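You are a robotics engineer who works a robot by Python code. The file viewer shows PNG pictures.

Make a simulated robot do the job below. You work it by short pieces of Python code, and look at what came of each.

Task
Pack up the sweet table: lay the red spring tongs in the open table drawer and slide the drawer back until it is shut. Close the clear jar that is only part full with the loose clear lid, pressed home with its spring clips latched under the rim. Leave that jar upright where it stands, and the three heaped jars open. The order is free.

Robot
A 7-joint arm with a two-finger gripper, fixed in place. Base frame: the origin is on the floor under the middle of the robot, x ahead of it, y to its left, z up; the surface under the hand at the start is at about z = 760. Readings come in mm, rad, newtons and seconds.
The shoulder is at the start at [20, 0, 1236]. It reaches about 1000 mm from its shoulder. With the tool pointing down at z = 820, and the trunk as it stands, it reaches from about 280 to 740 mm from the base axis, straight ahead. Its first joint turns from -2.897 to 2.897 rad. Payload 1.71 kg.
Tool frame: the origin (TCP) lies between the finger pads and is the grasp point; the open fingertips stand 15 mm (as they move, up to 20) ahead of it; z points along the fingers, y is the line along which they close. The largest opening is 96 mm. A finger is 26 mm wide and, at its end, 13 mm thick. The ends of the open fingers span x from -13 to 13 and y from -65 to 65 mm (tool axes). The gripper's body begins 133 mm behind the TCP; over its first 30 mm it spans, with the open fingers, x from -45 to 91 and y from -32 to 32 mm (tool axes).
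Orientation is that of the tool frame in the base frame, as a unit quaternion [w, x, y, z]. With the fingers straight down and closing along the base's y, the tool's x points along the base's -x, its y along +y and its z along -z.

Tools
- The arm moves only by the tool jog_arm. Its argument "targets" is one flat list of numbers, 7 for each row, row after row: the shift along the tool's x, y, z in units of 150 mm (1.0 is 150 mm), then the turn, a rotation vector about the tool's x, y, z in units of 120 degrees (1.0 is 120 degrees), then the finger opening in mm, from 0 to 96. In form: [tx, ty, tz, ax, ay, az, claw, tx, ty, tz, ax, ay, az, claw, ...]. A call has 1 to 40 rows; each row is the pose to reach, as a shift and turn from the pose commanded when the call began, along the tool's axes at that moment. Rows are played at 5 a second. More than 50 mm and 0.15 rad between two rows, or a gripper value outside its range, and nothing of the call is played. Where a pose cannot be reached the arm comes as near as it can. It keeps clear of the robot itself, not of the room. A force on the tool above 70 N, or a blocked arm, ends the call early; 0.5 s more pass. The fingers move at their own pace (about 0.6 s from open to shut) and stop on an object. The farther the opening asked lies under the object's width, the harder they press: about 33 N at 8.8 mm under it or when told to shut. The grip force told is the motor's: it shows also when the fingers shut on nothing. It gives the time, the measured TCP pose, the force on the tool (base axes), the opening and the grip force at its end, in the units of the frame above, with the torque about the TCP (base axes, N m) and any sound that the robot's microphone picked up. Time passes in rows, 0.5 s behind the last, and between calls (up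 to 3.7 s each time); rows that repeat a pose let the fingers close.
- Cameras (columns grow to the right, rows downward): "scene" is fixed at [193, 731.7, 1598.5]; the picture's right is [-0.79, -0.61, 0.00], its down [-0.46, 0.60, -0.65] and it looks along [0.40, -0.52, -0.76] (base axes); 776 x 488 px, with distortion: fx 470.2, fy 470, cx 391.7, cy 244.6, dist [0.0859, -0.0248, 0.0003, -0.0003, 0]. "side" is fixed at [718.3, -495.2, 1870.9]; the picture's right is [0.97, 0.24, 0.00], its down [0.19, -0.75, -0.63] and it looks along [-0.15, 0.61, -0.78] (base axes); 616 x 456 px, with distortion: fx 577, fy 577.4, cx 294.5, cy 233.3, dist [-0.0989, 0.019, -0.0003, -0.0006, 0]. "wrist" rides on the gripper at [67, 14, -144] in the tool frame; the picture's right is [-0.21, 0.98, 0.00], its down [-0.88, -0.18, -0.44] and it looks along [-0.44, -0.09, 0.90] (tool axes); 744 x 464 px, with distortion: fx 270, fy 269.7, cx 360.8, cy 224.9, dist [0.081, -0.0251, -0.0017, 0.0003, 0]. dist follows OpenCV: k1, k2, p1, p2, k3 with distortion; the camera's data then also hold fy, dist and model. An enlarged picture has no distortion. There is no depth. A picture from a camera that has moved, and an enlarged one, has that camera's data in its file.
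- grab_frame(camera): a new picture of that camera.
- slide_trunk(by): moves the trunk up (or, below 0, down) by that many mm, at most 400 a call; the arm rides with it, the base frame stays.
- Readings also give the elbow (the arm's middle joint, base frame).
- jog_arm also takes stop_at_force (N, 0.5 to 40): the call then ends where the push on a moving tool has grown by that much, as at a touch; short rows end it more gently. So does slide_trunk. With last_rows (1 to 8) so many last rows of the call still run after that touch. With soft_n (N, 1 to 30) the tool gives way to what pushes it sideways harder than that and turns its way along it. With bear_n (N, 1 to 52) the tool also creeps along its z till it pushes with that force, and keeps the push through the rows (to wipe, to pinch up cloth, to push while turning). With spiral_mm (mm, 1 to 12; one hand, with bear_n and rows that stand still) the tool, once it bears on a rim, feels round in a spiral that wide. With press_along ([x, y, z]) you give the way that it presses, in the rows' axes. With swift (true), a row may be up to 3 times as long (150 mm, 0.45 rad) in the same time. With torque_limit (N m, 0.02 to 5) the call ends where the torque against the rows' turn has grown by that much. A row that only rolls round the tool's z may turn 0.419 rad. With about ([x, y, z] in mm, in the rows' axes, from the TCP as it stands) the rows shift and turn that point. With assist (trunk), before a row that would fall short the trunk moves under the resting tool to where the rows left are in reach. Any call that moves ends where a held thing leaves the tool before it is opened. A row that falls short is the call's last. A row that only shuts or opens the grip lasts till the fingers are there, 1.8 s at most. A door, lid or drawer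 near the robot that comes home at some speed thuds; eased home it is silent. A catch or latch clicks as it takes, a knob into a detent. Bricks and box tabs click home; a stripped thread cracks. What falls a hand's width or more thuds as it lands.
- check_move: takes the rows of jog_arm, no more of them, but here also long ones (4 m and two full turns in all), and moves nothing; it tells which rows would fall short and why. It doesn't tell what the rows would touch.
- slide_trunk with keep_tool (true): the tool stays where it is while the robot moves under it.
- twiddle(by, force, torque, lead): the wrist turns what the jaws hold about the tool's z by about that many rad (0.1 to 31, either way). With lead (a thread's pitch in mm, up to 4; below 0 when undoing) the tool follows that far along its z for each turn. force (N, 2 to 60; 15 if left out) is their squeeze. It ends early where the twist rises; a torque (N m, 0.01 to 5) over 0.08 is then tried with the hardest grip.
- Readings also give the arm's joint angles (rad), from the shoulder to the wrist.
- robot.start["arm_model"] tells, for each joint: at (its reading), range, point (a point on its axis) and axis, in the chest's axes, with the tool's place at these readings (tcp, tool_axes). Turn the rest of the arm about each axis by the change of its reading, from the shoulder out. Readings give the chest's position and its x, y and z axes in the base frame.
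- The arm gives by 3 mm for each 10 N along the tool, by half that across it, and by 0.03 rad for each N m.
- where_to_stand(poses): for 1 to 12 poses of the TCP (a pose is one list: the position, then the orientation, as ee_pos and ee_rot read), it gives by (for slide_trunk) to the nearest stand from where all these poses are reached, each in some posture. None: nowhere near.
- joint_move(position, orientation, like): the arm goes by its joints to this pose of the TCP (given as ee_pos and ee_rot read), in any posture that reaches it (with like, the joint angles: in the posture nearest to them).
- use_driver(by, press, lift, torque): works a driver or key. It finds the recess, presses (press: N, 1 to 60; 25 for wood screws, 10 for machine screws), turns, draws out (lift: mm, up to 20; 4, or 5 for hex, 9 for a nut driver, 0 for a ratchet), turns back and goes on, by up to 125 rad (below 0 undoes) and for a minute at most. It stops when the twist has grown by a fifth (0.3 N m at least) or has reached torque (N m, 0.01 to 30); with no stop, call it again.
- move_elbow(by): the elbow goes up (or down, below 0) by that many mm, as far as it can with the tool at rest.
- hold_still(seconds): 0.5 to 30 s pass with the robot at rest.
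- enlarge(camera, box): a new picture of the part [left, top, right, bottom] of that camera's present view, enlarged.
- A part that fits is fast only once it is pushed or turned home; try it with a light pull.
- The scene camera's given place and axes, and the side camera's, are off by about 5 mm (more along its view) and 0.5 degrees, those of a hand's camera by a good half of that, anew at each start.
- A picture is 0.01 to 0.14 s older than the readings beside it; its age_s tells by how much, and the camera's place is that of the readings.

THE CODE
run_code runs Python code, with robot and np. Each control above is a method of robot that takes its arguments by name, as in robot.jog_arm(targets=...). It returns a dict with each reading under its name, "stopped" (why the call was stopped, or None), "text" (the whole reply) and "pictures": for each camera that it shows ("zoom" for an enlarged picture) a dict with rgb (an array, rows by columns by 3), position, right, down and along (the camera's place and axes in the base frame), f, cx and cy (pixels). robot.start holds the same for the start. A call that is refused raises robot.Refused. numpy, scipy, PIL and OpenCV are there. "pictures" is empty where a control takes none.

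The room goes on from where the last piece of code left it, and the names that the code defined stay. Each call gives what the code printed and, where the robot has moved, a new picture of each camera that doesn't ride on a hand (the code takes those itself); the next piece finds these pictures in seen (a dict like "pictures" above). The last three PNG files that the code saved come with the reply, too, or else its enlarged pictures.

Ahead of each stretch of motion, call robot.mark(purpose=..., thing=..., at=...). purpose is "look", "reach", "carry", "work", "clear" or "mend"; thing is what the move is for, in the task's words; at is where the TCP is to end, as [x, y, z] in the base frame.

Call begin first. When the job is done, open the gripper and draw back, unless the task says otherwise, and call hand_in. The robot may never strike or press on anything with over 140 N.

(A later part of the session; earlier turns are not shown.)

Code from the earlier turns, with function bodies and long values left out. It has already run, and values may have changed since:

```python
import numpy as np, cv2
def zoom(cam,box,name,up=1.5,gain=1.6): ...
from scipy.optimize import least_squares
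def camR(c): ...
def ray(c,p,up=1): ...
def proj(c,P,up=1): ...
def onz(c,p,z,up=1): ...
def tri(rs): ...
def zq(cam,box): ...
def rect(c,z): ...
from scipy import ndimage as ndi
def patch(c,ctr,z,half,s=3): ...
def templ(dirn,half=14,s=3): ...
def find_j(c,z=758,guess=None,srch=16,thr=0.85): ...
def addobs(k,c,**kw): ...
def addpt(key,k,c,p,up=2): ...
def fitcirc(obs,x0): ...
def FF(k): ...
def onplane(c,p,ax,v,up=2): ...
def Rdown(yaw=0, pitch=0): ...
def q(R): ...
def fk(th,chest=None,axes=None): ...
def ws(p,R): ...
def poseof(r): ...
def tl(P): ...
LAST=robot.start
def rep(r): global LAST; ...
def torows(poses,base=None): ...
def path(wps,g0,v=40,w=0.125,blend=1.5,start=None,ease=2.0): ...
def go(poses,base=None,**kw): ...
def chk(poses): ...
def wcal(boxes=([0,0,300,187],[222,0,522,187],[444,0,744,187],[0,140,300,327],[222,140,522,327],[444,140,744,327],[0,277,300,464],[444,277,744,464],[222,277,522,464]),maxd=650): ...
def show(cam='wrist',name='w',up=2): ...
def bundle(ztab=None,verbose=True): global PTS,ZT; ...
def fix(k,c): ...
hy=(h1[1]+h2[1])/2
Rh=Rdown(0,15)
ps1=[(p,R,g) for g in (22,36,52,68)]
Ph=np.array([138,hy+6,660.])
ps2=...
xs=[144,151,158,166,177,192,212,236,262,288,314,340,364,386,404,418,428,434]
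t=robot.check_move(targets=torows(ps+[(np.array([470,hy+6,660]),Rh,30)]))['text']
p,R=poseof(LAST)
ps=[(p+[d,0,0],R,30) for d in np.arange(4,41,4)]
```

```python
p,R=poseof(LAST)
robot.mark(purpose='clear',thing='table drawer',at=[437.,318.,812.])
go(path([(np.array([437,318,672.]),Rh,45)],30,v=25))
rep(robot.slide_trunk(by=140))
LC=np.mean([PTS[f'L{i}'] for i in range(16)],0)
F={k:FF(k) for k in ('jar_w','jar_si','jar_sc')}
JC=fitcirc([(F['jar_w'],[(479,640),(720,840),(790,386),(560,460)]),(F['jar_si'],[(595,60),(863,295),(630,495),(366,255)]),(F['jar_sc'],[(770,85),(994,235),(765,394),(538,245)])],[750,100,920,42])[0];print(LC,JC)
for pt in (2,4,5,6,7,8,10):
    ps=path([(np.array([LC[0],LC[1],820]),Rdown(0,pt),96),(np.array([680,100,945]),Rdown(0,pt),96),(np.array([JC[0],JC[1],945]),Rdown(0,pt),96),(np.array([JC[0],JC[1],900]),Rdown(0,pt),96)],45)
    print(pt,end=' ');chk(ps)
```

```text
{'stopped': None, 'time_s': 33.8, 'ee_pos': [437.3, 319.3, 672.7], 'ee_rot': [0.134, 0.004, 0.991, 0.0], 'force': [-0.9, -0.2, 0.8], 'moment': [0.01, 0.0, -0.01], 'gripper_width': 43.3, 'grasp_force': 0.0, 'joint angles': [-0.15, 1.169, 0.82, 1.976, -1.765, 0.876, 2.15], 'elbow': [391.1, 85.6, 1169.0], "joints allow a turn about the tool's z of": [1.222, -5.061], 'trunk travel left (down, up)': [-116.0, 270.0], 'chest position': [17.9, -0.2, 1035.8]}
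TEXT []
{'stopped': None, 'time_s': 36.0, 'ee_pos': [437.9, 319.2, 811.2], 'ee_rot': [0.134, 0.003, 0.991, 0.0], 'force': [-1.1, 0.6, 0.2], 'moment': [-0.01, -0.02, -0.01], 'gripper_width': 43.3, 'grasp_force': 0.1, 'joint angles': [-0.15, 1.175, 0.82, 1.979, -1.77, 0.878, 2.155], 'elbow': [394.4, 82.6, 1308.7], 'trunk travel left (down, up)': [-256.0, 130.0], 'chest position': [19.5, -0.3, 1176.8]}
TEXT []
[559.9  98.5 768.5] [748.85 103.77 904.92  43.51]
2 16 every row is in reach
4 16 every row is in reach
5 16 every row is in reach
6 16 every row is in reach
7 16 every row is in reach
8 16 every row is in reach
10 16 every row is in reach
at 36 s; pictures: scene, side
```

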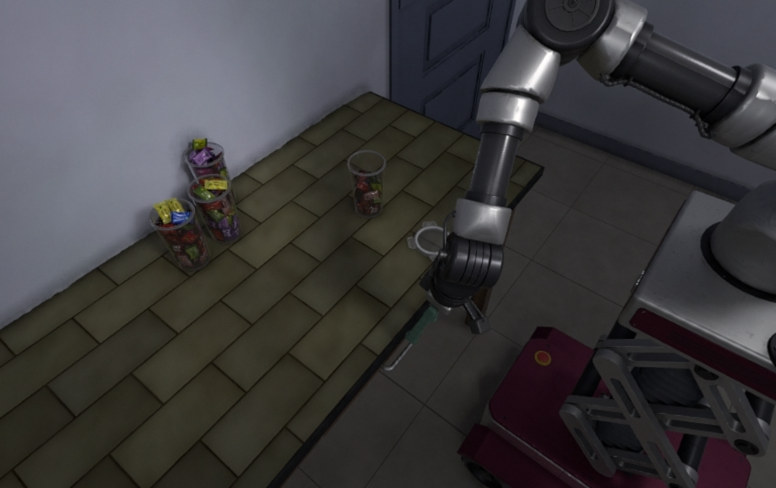

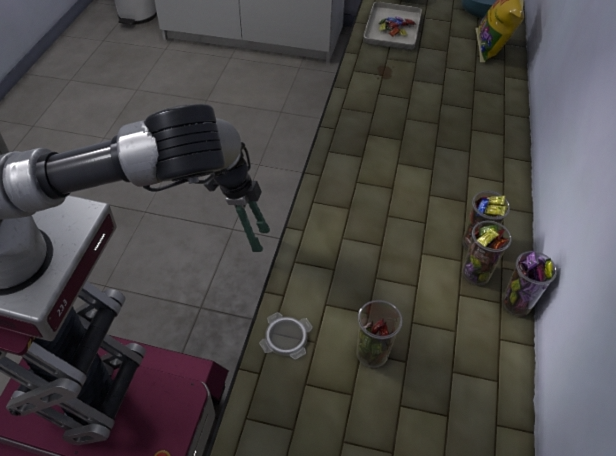

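```python
for dx in (0,8,16,24):
    ps=path([(np.array([LC[0],LC[1],820]),Rdown(0,0),96),(np.array([680,100,945]),Rdown(0,0),96),(np.array([JC[0]+dx,JC[1],945]),Rdown(0,0),96),(np.array([JC[0]+dx,JC[1],900]),Rdown(0,0),96)],45)
    print(dx,end=' ');chk(ps)
Rl=Rdown(0,5)
Gl=np.array([LC[0]-0.7,LC[1],ZT+16.5])
robot.mark(purpose='reach',thing='loose clear lid',at=[float(v) for v in Gl])
go(path([(np.array([545,125,825.]),Rl,96),(Gl+[0,0,26],Rl,96)],45))
wcal();bundle();show()
zoom('wrist',[225,110,495,310],'l3_w',2);
```

```text
0 16 every row is in reach
8 16 every row is in reach
16 16 would fall short: row 15, 16 (row 15: the arm is stretched; short by 12.0 mm and 0.0 rad; no clear posture reaches the last pose from here; it does with the tool turned by [0.0, -0.262, 0.0] rad about the base axes; with assist the robot looks for a place from which the rows are in reach)
24 17 would fall short: row 15, 16, 17 (row 15: the arm is stretched; short by 9.0 mm and 0.0 rad; no clear posture reaches the last pose from here; it does with the tool turned by [0.367, -0.367, 0.0] rad about the base axes; with assist the robot looks for a place from which the rows are in reach)
{'stopped': None, 'time_s': 38.4, 'ee_pos': [559.7, 96.6, 800.7], 'ee_rot': [0.042, 0.002, 0.999, 0.0], 'force': [-0.1, -0.4, -0.2], 'moment': [-0.01, 0.01, 0.01], 'gripper_width': 93.5, 'grasp_force': 0.1, 'joint angles': [0.367, 1.192, 0.798, 1.806, -1.403, 0.733, 1.258], 'elbow': [386.8, -109.6, 1300.0], "joints allow a turn about the tool's z of": [3.84, -4.189], 'trunk travel left (down, up)': [-256.0, 130.0], 'chest position': [19.4, -0.0, 1175.2]}
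TEXT []
added 21
scene [-2.97 -2.96 16.68] [-0.07  0.04 -0.24] rms 0.18 76
side [ 7.19  0.57 -6.63] [ 0.19 -0.05 -0.17] rms 0.14 56
wrist [ 2.93 -2.8  -0.97] [ 0.12 -0.06 -0.01] rms 0.13 119
  pose [ 508.5   54.1 1243. ] [ 1.01 -0.05 -0.1 ] [ 0.07 -0.03  0.01]
  pose [ 507.6   54.8 1043.6] [ 0.11  0.16 -0.1 ] [-0.06  0.02 -0.03]
  pose [549.1 450.5 896.4] [-0.16 -0.2   0.31] [-0.02  0.    0.03]
  pose [481.9 109.7 939.6] [-0.64 -0.1  -0.14] [ 0.04 -0.   -0.02]
ZT 760.7247749616137 sd [0.72 0.84 0.87 1.18] fing [  0.95  -0.6  -25.79] lid [560.01  98.52 768.33]
l3_w {'position': array([481.9, 109.7, 939.6]), 'right': array([0.21, 0.98, 0.02]), 'down': array([ 0.84, -0.19,  0.52]), 'along': array([ 0.51, -0.09, -0.86]), 'f': np.float64(630.1), 'cx': np.float64(373.8), 'cy': np.float64(264.1), 'age_s': np.float64(0.036), 'rgb': (462, 744, 3)}
at 38 s; pictures: scene, side, w.png, l3_w.png
```

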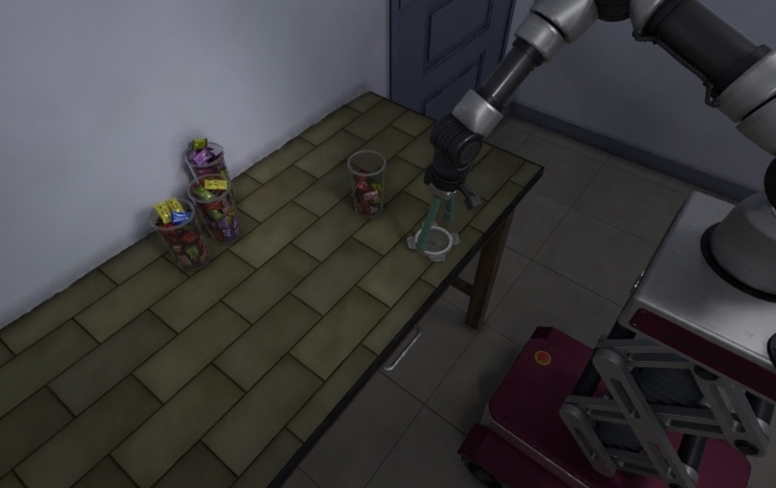

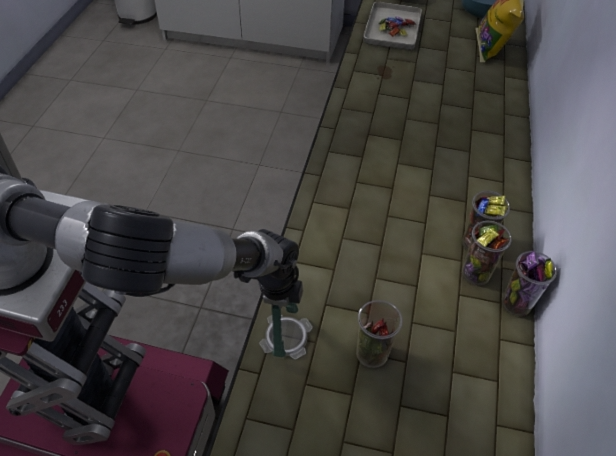

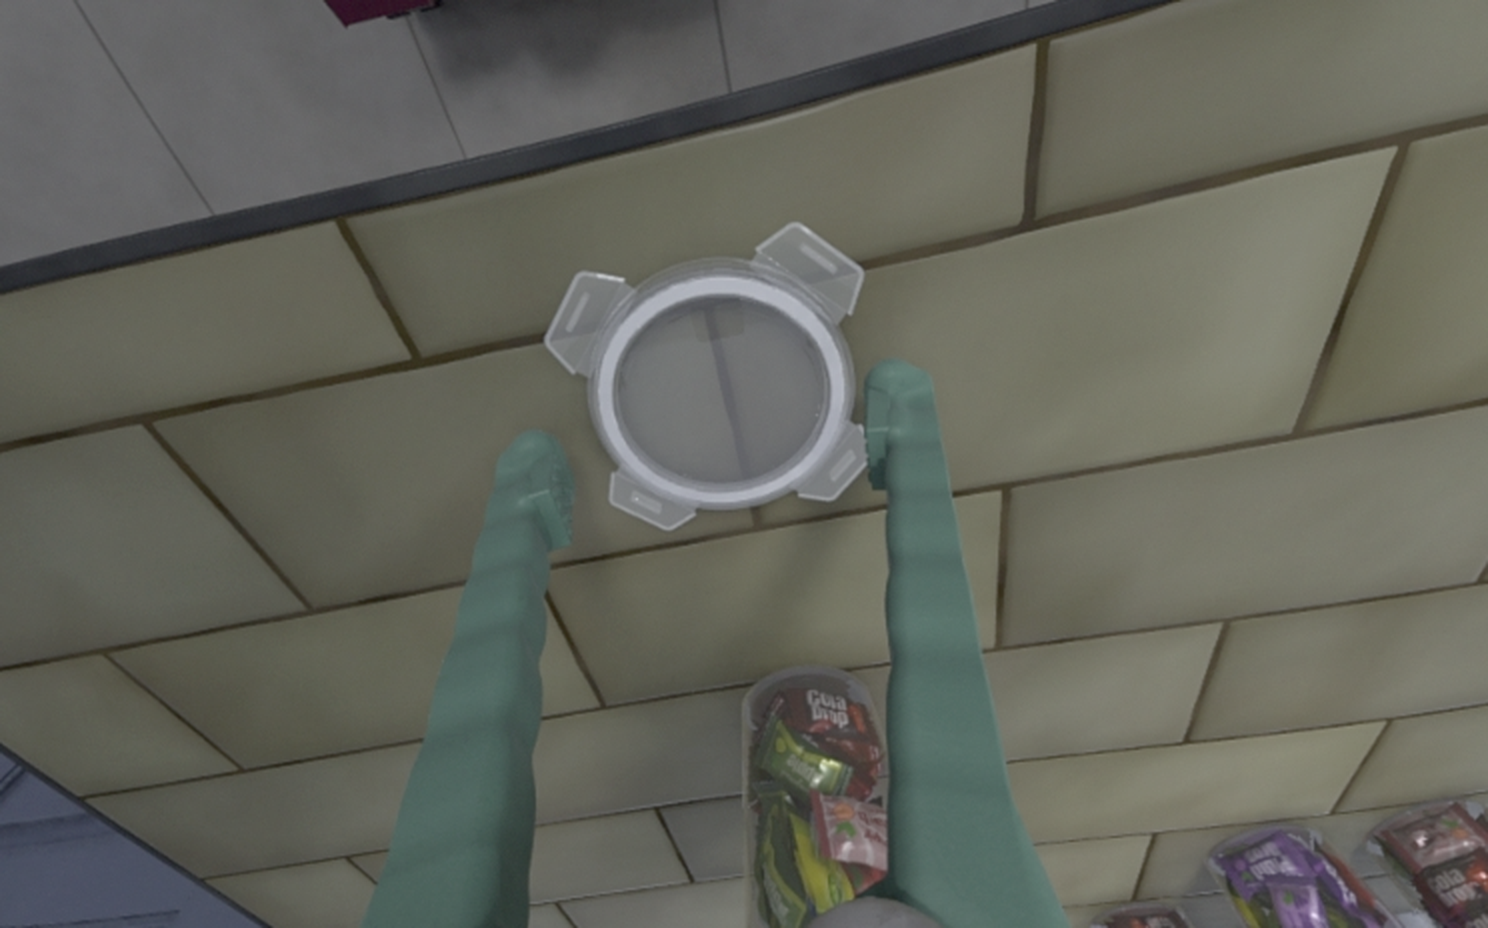

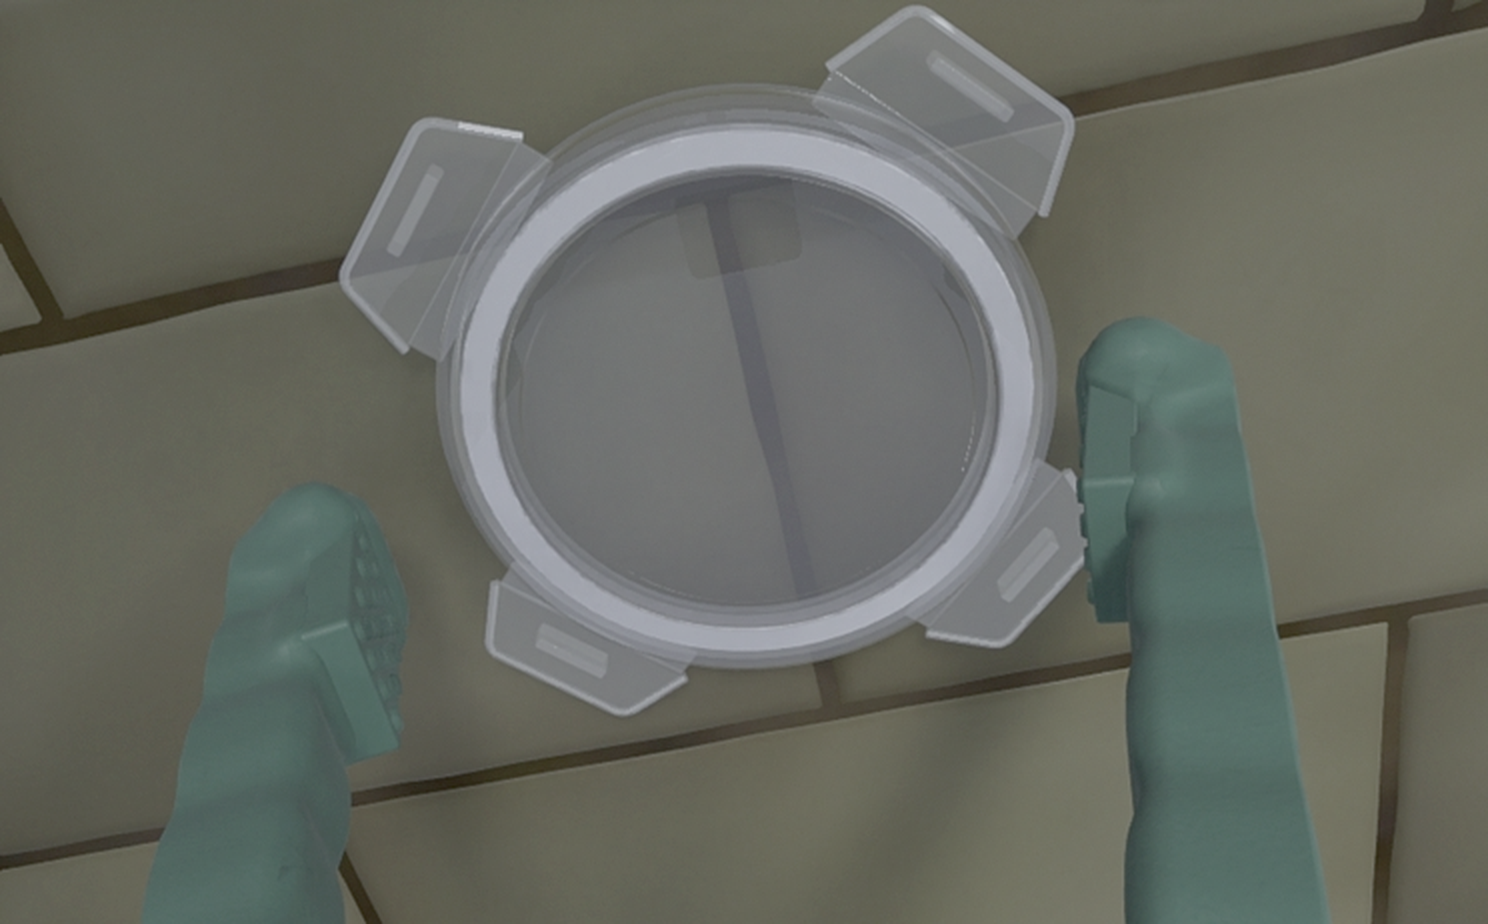

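```python
def ring_edges(c,ctr,rad,Rm=np.eye(3),sign=-1,win=2.0,n=120):
    """rays of the strongest radial edge near a circle; sign -1: gets darker outward"""
    g=ndi.gaussian_filter(c['rgb'].astype(float).mean(2),0.7);out=[]
    rr=np.arange(-win,win+1e-6,0.05)
    for a in np.linspace(0,2*np.pi,n,endpoint=False):
        u=Rm@np.array([np.cos(a),np.sin(a),0]);P=ctr+np.outer(rad+rr,u);p=proj(c,P)
        if p.min()<1 or p[:,0].max()>g.shape[1]-2 or p[:,1].max()>g.shape[0]-2: continue
        v=ndi.map_coordinates(g,[p[:,1],p[:,0]],order=3);d=sign*np.gradient(v);i=d.argmax()
        if 2<i<len(rr)-3: out.append((p[i],d[i]))
    th=0.5*np.median([d for _,d in out]);return [p for p,d in out if d>th]
def circ_on(c,ps,z):
    pts=np.array([onz(c,p,z) for p in ps])
    s=least_squares(lambda x:np.linalg.norm(pts[:,:2]-x[:2],axis=1)-x[2],[*pts[:,:2].mean(0),40],loss='soft_l1',f_scale=0.2);return s.x,np.median(np.abs(s.fun)),len(ps)
c=FF('l3_w');zg=ZT+10.15
print(circ_on(c,ring_edges(c,np.array([560,98.5,zg]),42.1),zg))
p,R=poseof(LAST)
def pads(c,pts,p,R,zt=-26):
    out=[]
    for px in pts:
        o,d=ray(c,px,2);o=R.inv().apply(o-p);d=R.inv().apply(d);out.append(o+d*(zt-o[2])/d[2])
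    return np.array(out)
pp=pads(c,[(1087,481),(1097,621),(347,625),(399,747)],p,R);print(pp,pp.mean(0))
```

```text
(array([560.04,  98.5 ,  42.12]), np.float64(0.052489610037696366), 115)
[[  9.52  39.11 -26.  ]
 [ -7.43  38.67 -26.  ]
 [  9.04 -41.33 -26.  ]
 [ -7.55 -41.07 -26.  ]] [  0.9   -1.16 -26.  ]
at 38 s; pictures: none, as the robot has not moved
```

```python
Gl=np.array([560.2,99.6,777.0])
ps=[(np.array([560.0,98.6,797]),Rl,96)]+[(np.array([Gl[0],Gl[1],z]),Rl,96) for z in (792.5,788,784,781,778.5,777)]
r=go(ps,stop_at_force=3)
zoom('wrist',[225,120,495,320],'l4_w',2)
zoom('side',[245,295,330,370],'l4_si',2)
zoom('scene',[390,205,478,275],'l4_sc',2);
```

```text
{'stopped': None, 'time_s': 40.1, 'ee_pos': [559.5, 100.9, 779.8], 'ee_rot': [0.043, -0.001, 0.999, 0.001], 'force': [-0.6, 0.3, 1.0], 'moment': [-0.06, 0.01, 0.0], 'gripper_width': 93.5, 'grasp_force': 0.5, 'joint angles': [0.337, 1.225, 0.764, 1.785, -1.438, 0.71, 1.283], 'elbow': [395.7, -101.7, 1290.4], "joints allow a turn about the tool's z of": [3.84, -4.189], 'trunk travel left (down, up)': [-256.0, 130.0], 'chest position': [19.5, -0.2, 1175.3]}
TEXT []
l4_w {'position': array([482.7, 114. , 919. ]), 'right': array([0.2 , 0.98, 0.02]), 'down': array([ 0.84, -0.18,  0.52]), 'along': array([ 0.51, -0.09, -0.86]), 'f': np.float64(629.3), 'cx': np.float64(373.8), 'cy': np.float64(241.5), 'age_s': np.float64(0.032), 'rgb': (462, 744, 3)}
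l4_si {'position': array([ 718.3, -495.2, 1870.9]), 'right': array([0.97, 0.24, 0.  ]), 'down': array([ 0.19, -0.75, -0.63]), 'along': array([-0.15,  0.61, -0.78]), 'f': np.float64(3472.9), 'cx': np.float64(350.1), 'cy': np.float64(-371.9), 'age_s': np.float64(0.083), 'rgb': (456, 616, 3)}
l4_sc {'position': array([ 193. ,  731.7, 1598.5]), 'right': array([-0.79, -0.61,  0.  ]), 'down': array([-0.46,  0.6 , -0.65]), 'along': array([ 0.4 , -0.52, -0.76]), 'f': np.float64(3276.4), 'cx': np.float64(93.8), 'cy': np.float64(275.7), 'age_s': np.float64(0.113), 'rgb': (487, 776, 3)}
at 40 s; pictures: scene, side, l4_w.png, l4_si.png, l4_sc.png
```

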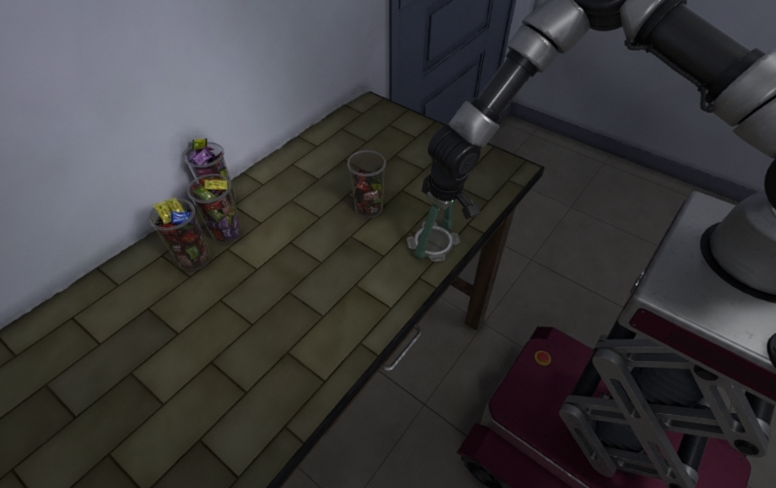

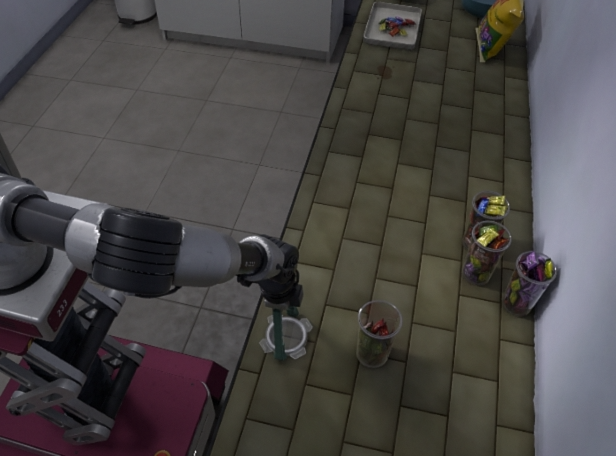

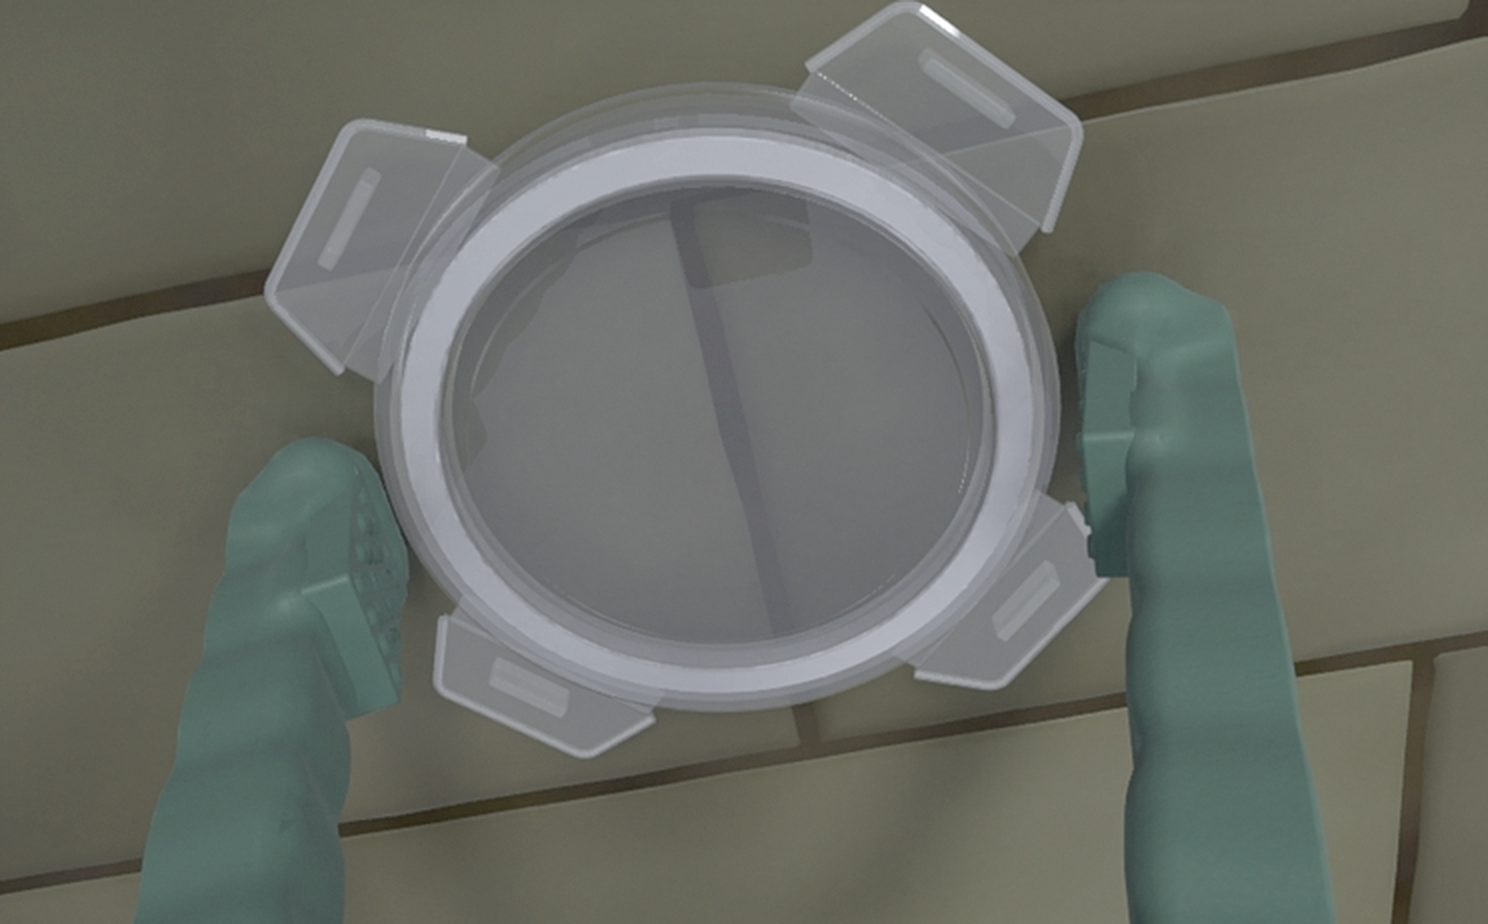

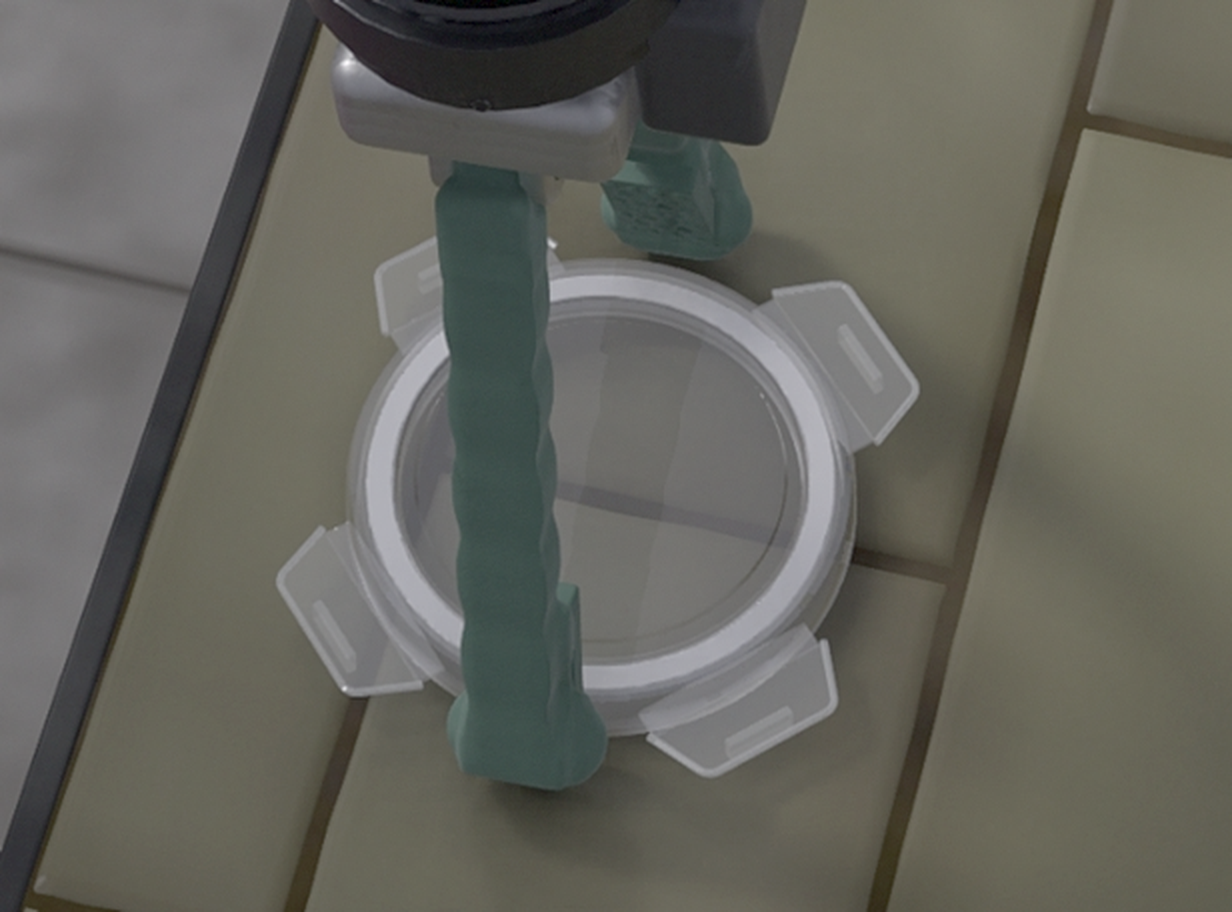

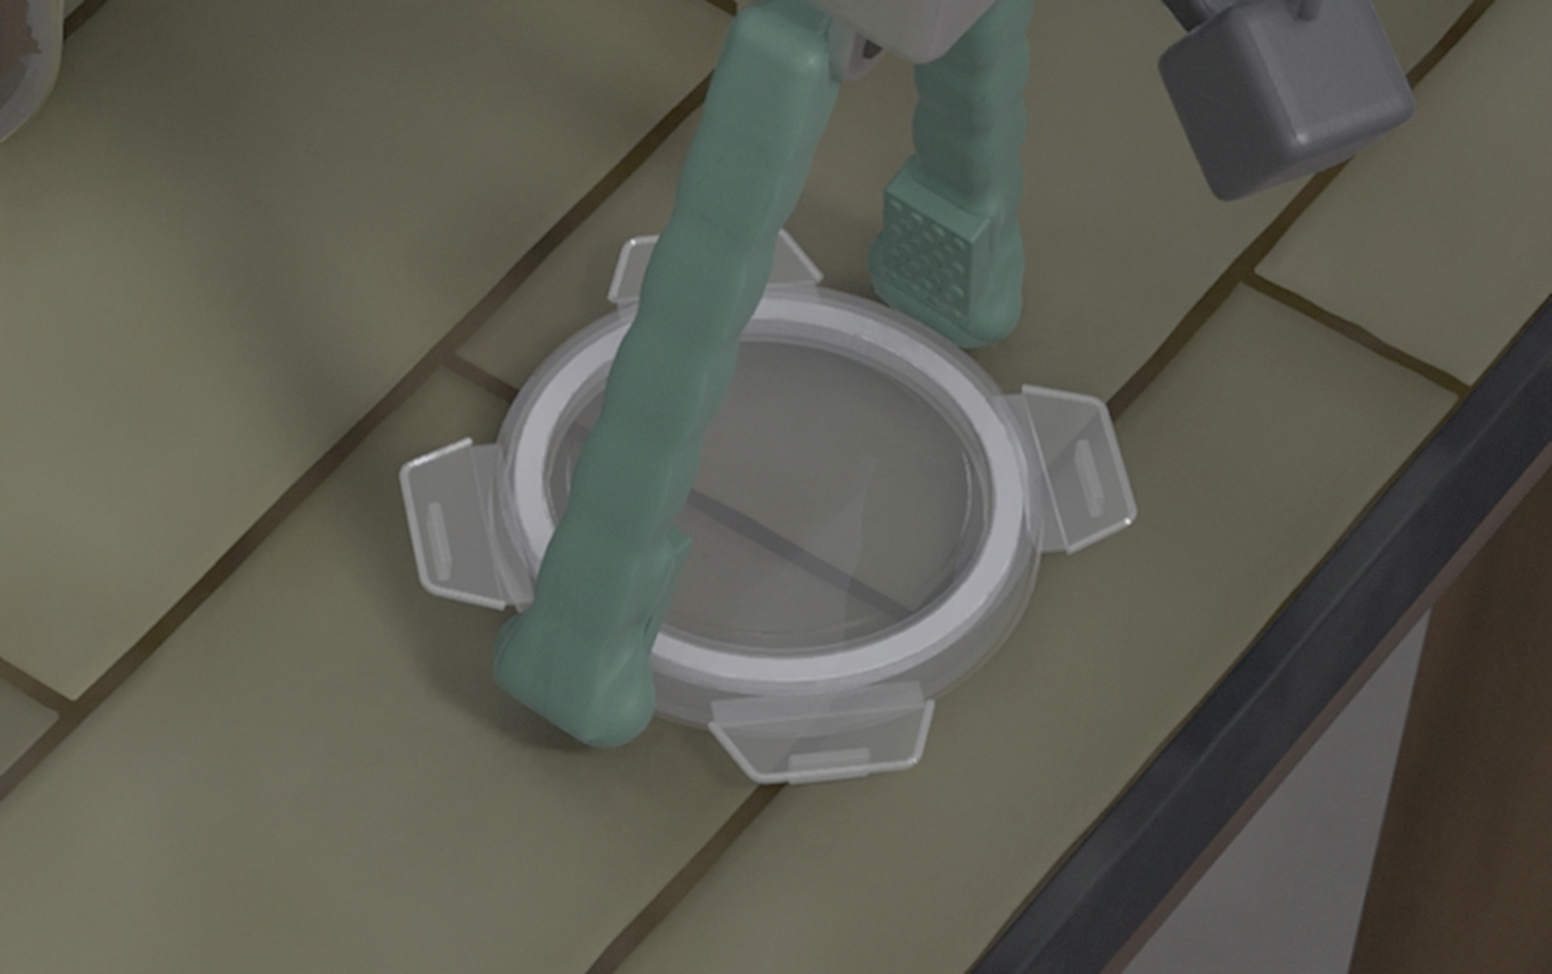

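```python
p,R=poseof(LAST)
ps=[(p+[0.4,-0.8,-1.2],R,96),(p+[0.6,-1.2,-2.4],R,96),(p+[0.6,-1.2,-3.3],R,96)]
r=go(ps,stop_at_force=3)
p,R=poseof(LAST)
if p[2]<777.8:
    go([(p,R,82),(p,R,82)])
zoom('wrist',[225,120,495,320],'l5_w',2)
zoom('side',[245,295,330,370],'l5_si',2)
zoom('scene',[390,205,478,275],'l5_sc',2);
```

```text
{'stopped': None, 'time_s': 41.2, 'ee_pos': [560.6, 100.2, 776.2], 'ee_rot': [0.044, -0.001, 0.999, 0.001], 'force': [-0.1, -0.1, -0.3], 'moment': [-0.02, -0.02, -0.05], 'gripper_width': 93.5, 'grasp_force': 0.0, 'joint angles': [0.337, 1.23, 0.759, 1.782, -1.443, 0.703, 1.285], 'elbow': [395.3, -103.3, 1284.4], "joints allow a turn about the tool's z of": [3.84, -4.189], 'trunk travel left (down, up)': [-256.0, 130.0], 'chest position': [19.6, -0.1, 1175.2]}
TEXT []
{'stopped': None, 'time_s': 42.0, 'ee_pos': [560.7, 100.4, 776.5], 'ee_rot': [0.043, -0.001, 0.999, 0.002], 'force': [-0.1, -0.4, -0.3], 'mean force': [0.13, 0.19, 0.34], 'moment': [0.0, -0.01, 0.0], 'gripper_width': 92.4, 'grasp_force': 31.4, 'joint angles': [0.339, 1.232, 0.761, 1.78, -1.438, 0.705, 1.278], 'elbow': [395.3, -103.3, 1284.4], "joints allow a turn about the tool's z of": [3.84, -4.189], 'trunk travel left (down, up)': [-256.0, 130.0], 'chest position': [19.4, -0.1, 1175.2]}
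TEXT []
l5_w {'position': array([482.5, 112.7, 915.8]), 'right': array([0.2 , 0.98, 0.02]), 'down': array([ 0.84, -0.18,  0.52]), 'along': array([ 0.51, -0.09, -0.86]), 'f': np.float64(629.3), 'cx': np.float64(373.8), 'cy': np.float64(241.5), 'age_s': np.float64(0.028), 'rgb': (462, 744, 3)}
l5_si {'position': array([ 718.3, -495.2, 1870.9]), 'right': array([0.97, 0.24, 0.  ]), 'down': array([ 0.19, -0.75, -0.63]), 'along': array([-0.15,  0.61, -0.78]), 'f': np.float64(3472.9), 'cx': np.float64(350.1), 'cy': np.float64(-371.9), 'age_s': np.float64(0.112), 'rgb': (456, 616, 3)}
l5_sc {'position': array([ 193. ,  731.7, 1598.5]), 'right': array([-0.79, -0.61,  0.  ]), 'down': array([-0.46,  0.6 , -0.65]), 'along': array([ 0.4 , -0.52, -0.76]), 'f': np.float64(3276.4), 'cx': np.float64(93.8), 'cy': np.float64(275.7), 'age_s': np.float64(0.075), 'rgb': (487, 776, 3)}
at 42 s; pictures: scene, side, l5_w.png, l5_si.png, l5_sc.png
```

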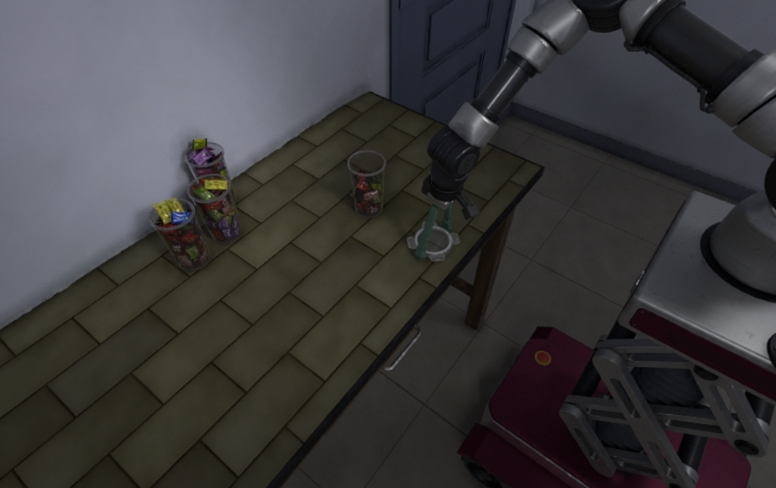

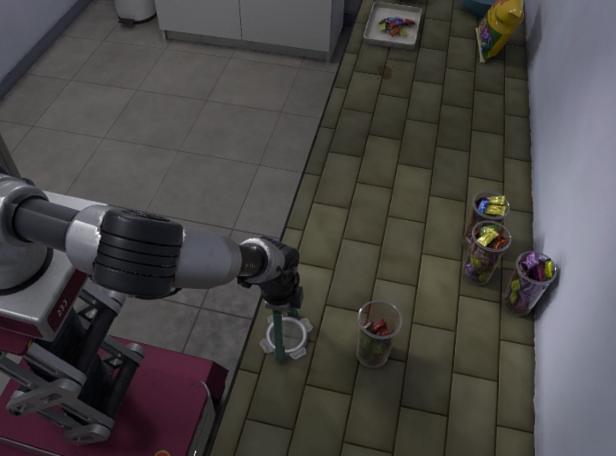

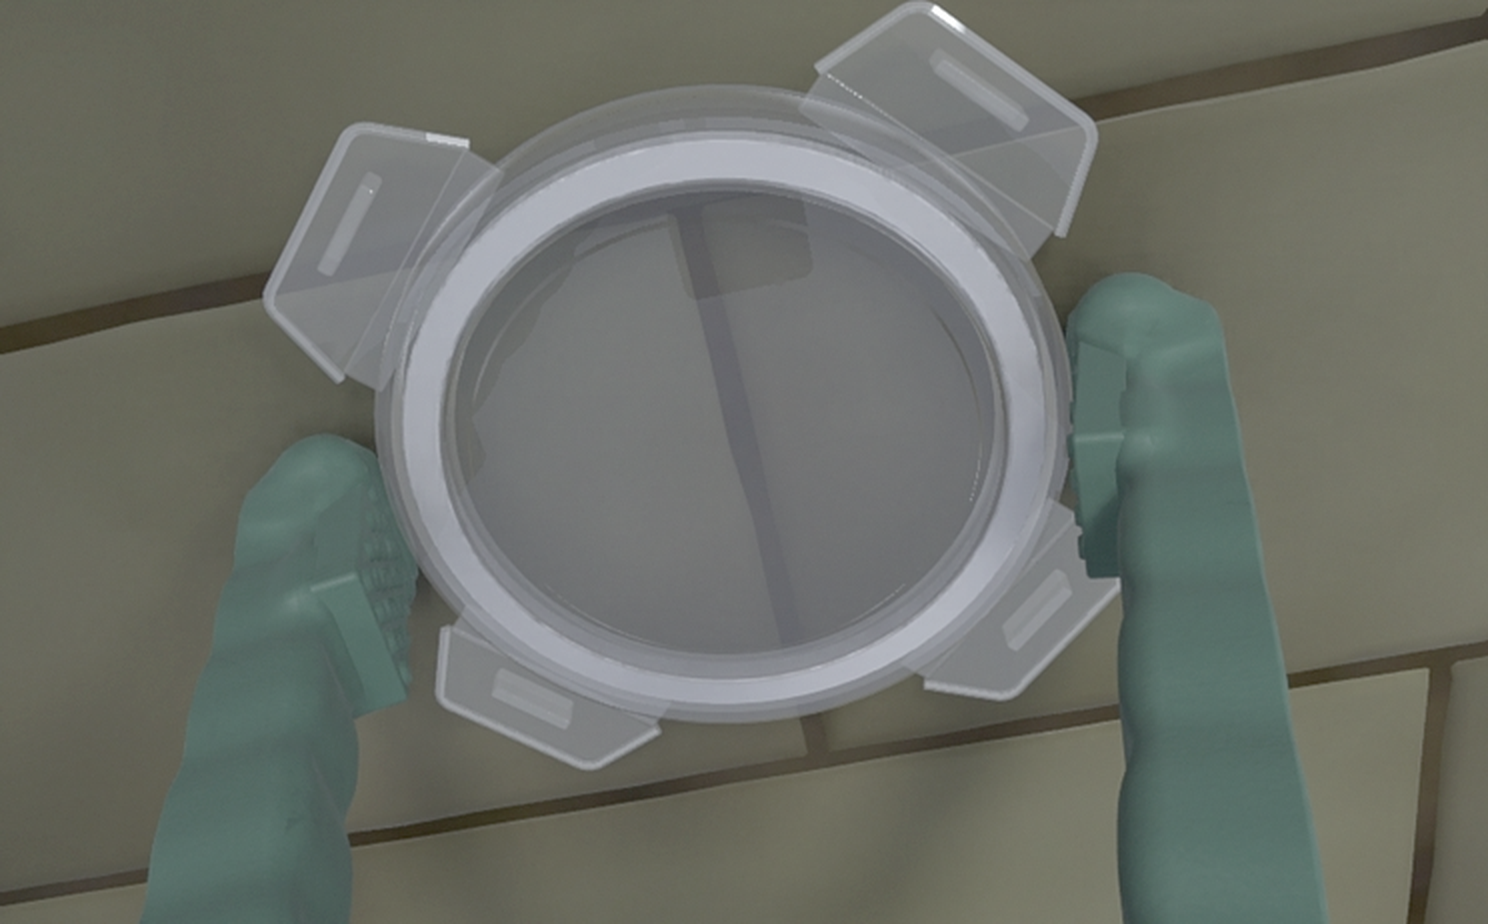

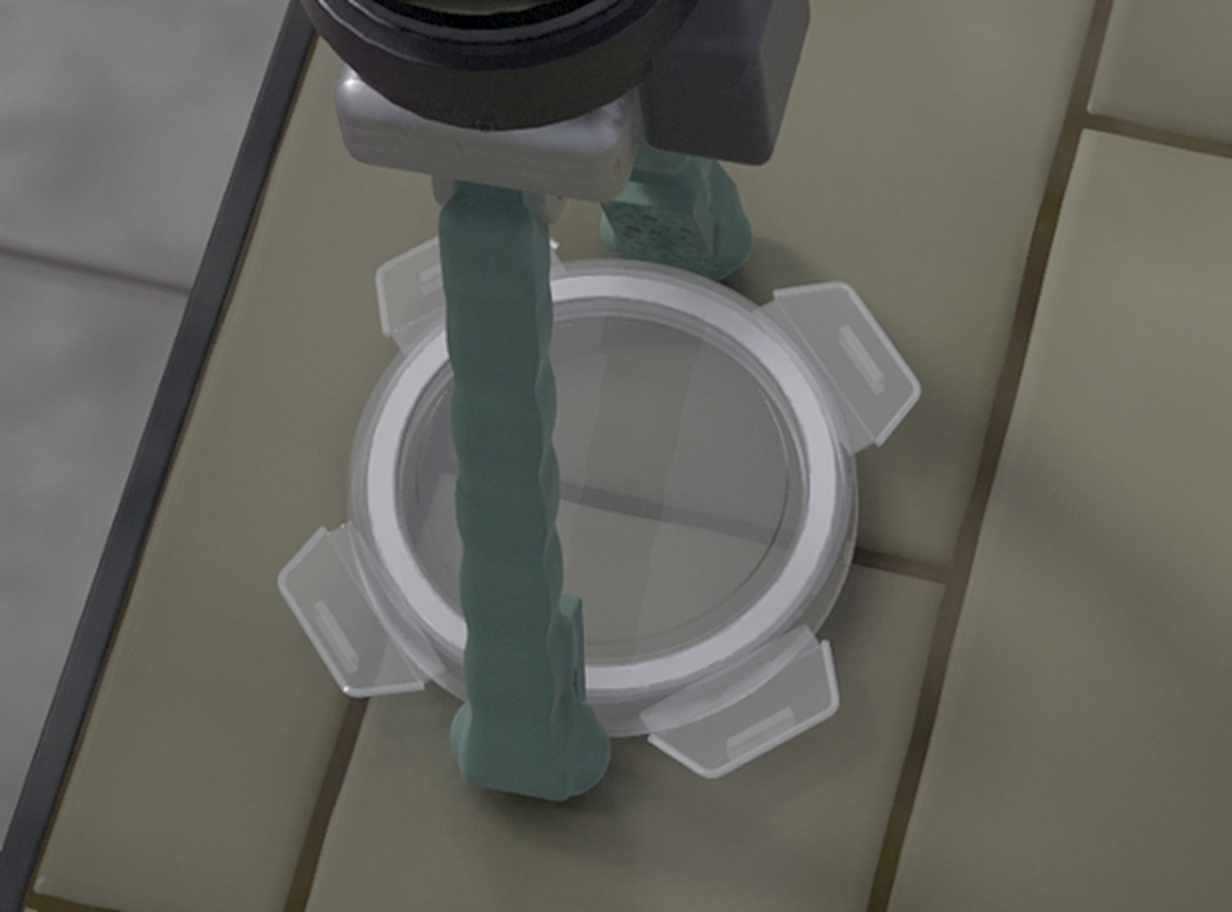

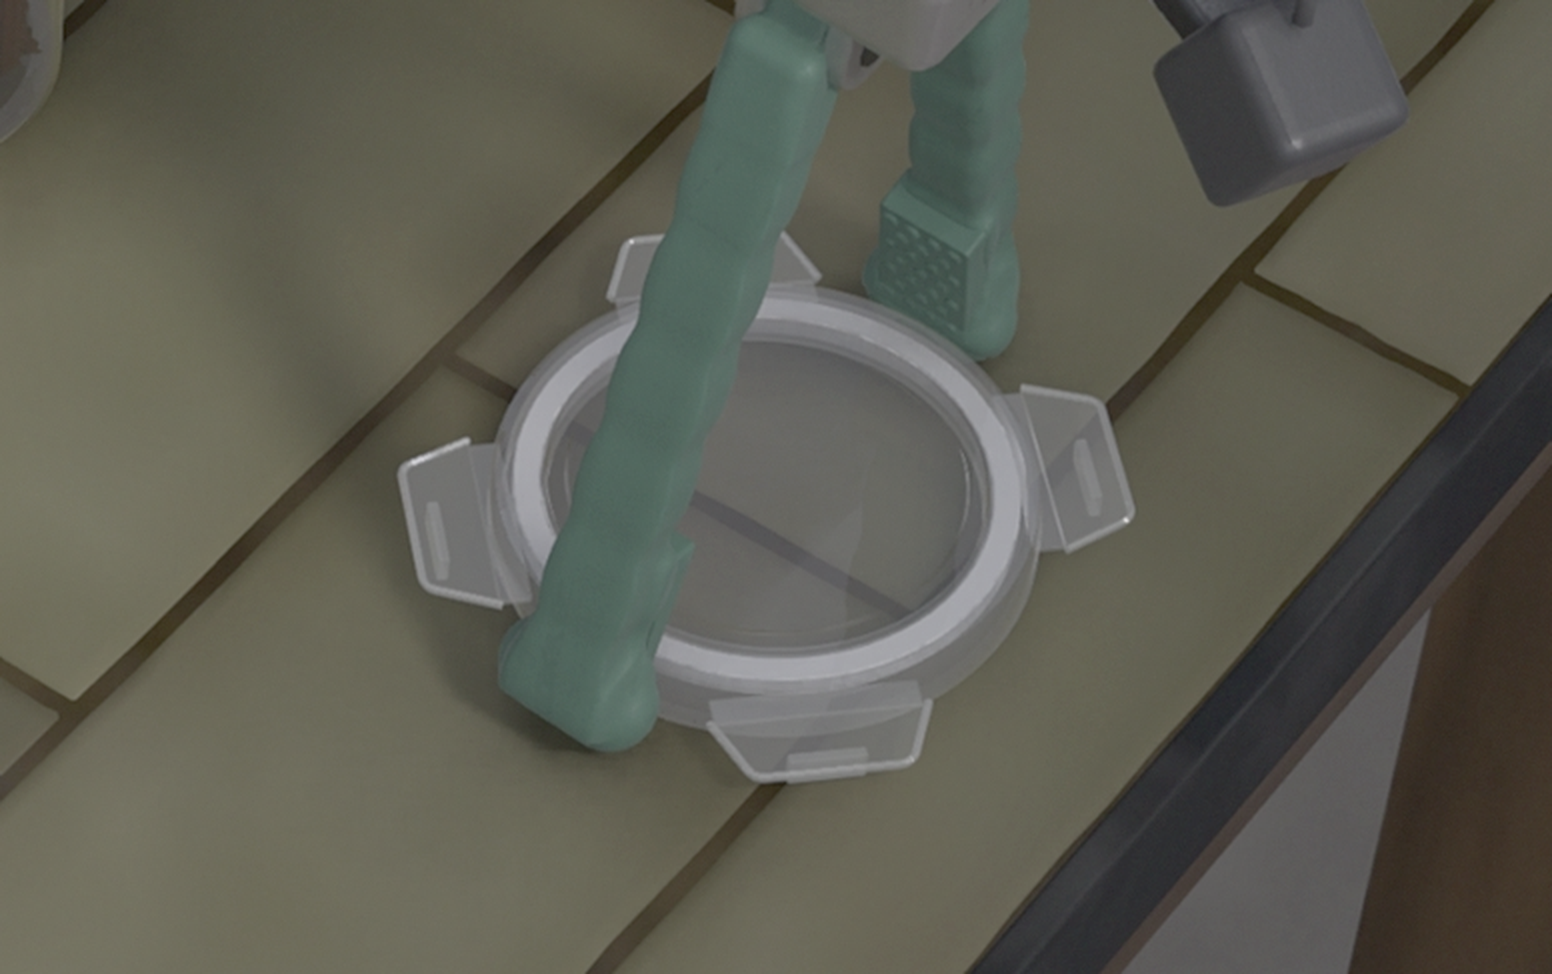

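```python
p,R=poseof(LAST)
c=FF('l5_si');l=circ_on(c,ring_edges(c,np.array([560,98.5,zg]),42.1),zg);print(l)
F={k:FF(k) for k in ('jar_w','jar_si','jar_sc')}
JC=fitcirc([(F['jar_w'],[(479,640),(720,840),(790,386),(560,460)]),(F['jar_si'],[(595,60),(863,295),(630,495),(366,255)]),(F['jar_sc'],[(770,85),(994,235),(765,394),(538,245)])],[750,100,920,42])[0];print(JC)
off=p-np.array([l[0][0],l[0][1],ZT]);print(off);Rg=R
Hv=np.array([JC[0]+off[0],JC[1]+off[1],937])
robot.mark(purpose='carry',thing='loose clear lid',at=[float(Hv[0]),float(Hv[1]),916.])
ps=path([(p+[2,0,40],R,82),(np.array([620,102,935.]),R,82),(np.array([680,104,955.]),R,82),(Hv+[-6,0,14],R,82),(Hv,R,82)],82,v=28,ease=2.5)
for x in ps: print(x[0])
go(ps)
show()
zoom('wrist',[225,120,495,320],'l6_w',2)
zoom('side',[335,270,430,360],'l6_si',2)
zoom('scene',[320,120,415,200],'l6_sc',2);
```

```text
(array([560.1 ,  98.98,  41.98]), np.float64(0.057657381861623946), 89)
[748.91 103.71 904.72  43.5 ]
[ 0.6   1.42 15.78]
[560.97 100.4  781.88]
[562.38 100.42 797.86]
[568.   100.56 822.55]
[577.84 100.82 847.81]
[589.79 101.16 872.53]
[601.74 101.49 897.25]
[615.24 101.88 920.21]
[634.08 102.48 937.08]
[658.39 103.26 947.38]
[684.93 103.99 952.21]
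[711.96 104.57 952.89]
[734.6  104.94 947.04]
[746.89 105.12 940.92]
[749.52 105.14 937.  ]
{'stopped': None, 'time_s': 45.4, 'ee_pos': [747.7, 105.1, 938.1], 'ee_rot': [0.042, -0.001, 0.999, 0.0], 'force': [0.3, -0.7, -0.6], 'moment': [0.02, 0.02, -0.02], 'gripper_width': 92.4, 'grasp_force': 31.5, 'joint angles': [0.206, 1.276, 0.99, 0.948, -1.031, 1.225, 0.588], 'elbow': [410.4, -49.5, 1272.1], "joints allow a turn about the tool's z of": [2.618, -3.491], 'trunk travel left (down, up)': [-256.0, 130.0], 'chest position': [19.6, -0.0, 1175.3]}
TEXT []
l6_w {'position': array([ 669.1,  117.3, 1077. ]), 'right': array([0.2 , 0.98, 0.02]), 'down': array([ 0.84, -0.18,  0.52]), 'along': array([ 0.51, -0.09, -0.86]), 'f': np.float64(629.3), 'cx': np.float64(373.8), 'cy': np.float64(241.5), 'age_s': np.float64(0.02), 'rgb': (462, 744, 3)}
l6_si {'position': array([ 718.3, -495.2, 1870.9]), 'right': array([0.97, 0.24, 0.  ]), 'down': array([ 0.19, -0.75, -0.63]), 'along': array([-0.15,  0.61, -0.78]), 'f': np.float64(2881.6), 'cx': np.float64(-135.5), 'cy': np.float64(-183.5), 'age_s': np.float64(0.103), 'rgb': (456, 616, 3)}
l6_sc {'position': array([ 193. ,  731.7, 1598.5]), 'right': array([-0.79, -0.61,  0.  ]), 'down': array([-0.46,  0.6 , -0.65]), 'along': array([ 0.4 , -0.52, -0.76]), 'f': np.float64(2886.1), 'cx': np.float64(535.7), 'cy': np.float64(760.5), 'age_s': np.float64(0.067), 'rgb': (487, 776, 3)}
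at 45 s; pictures: scene, side, l6_w.png, l6_si.png, l6_sc.png
```

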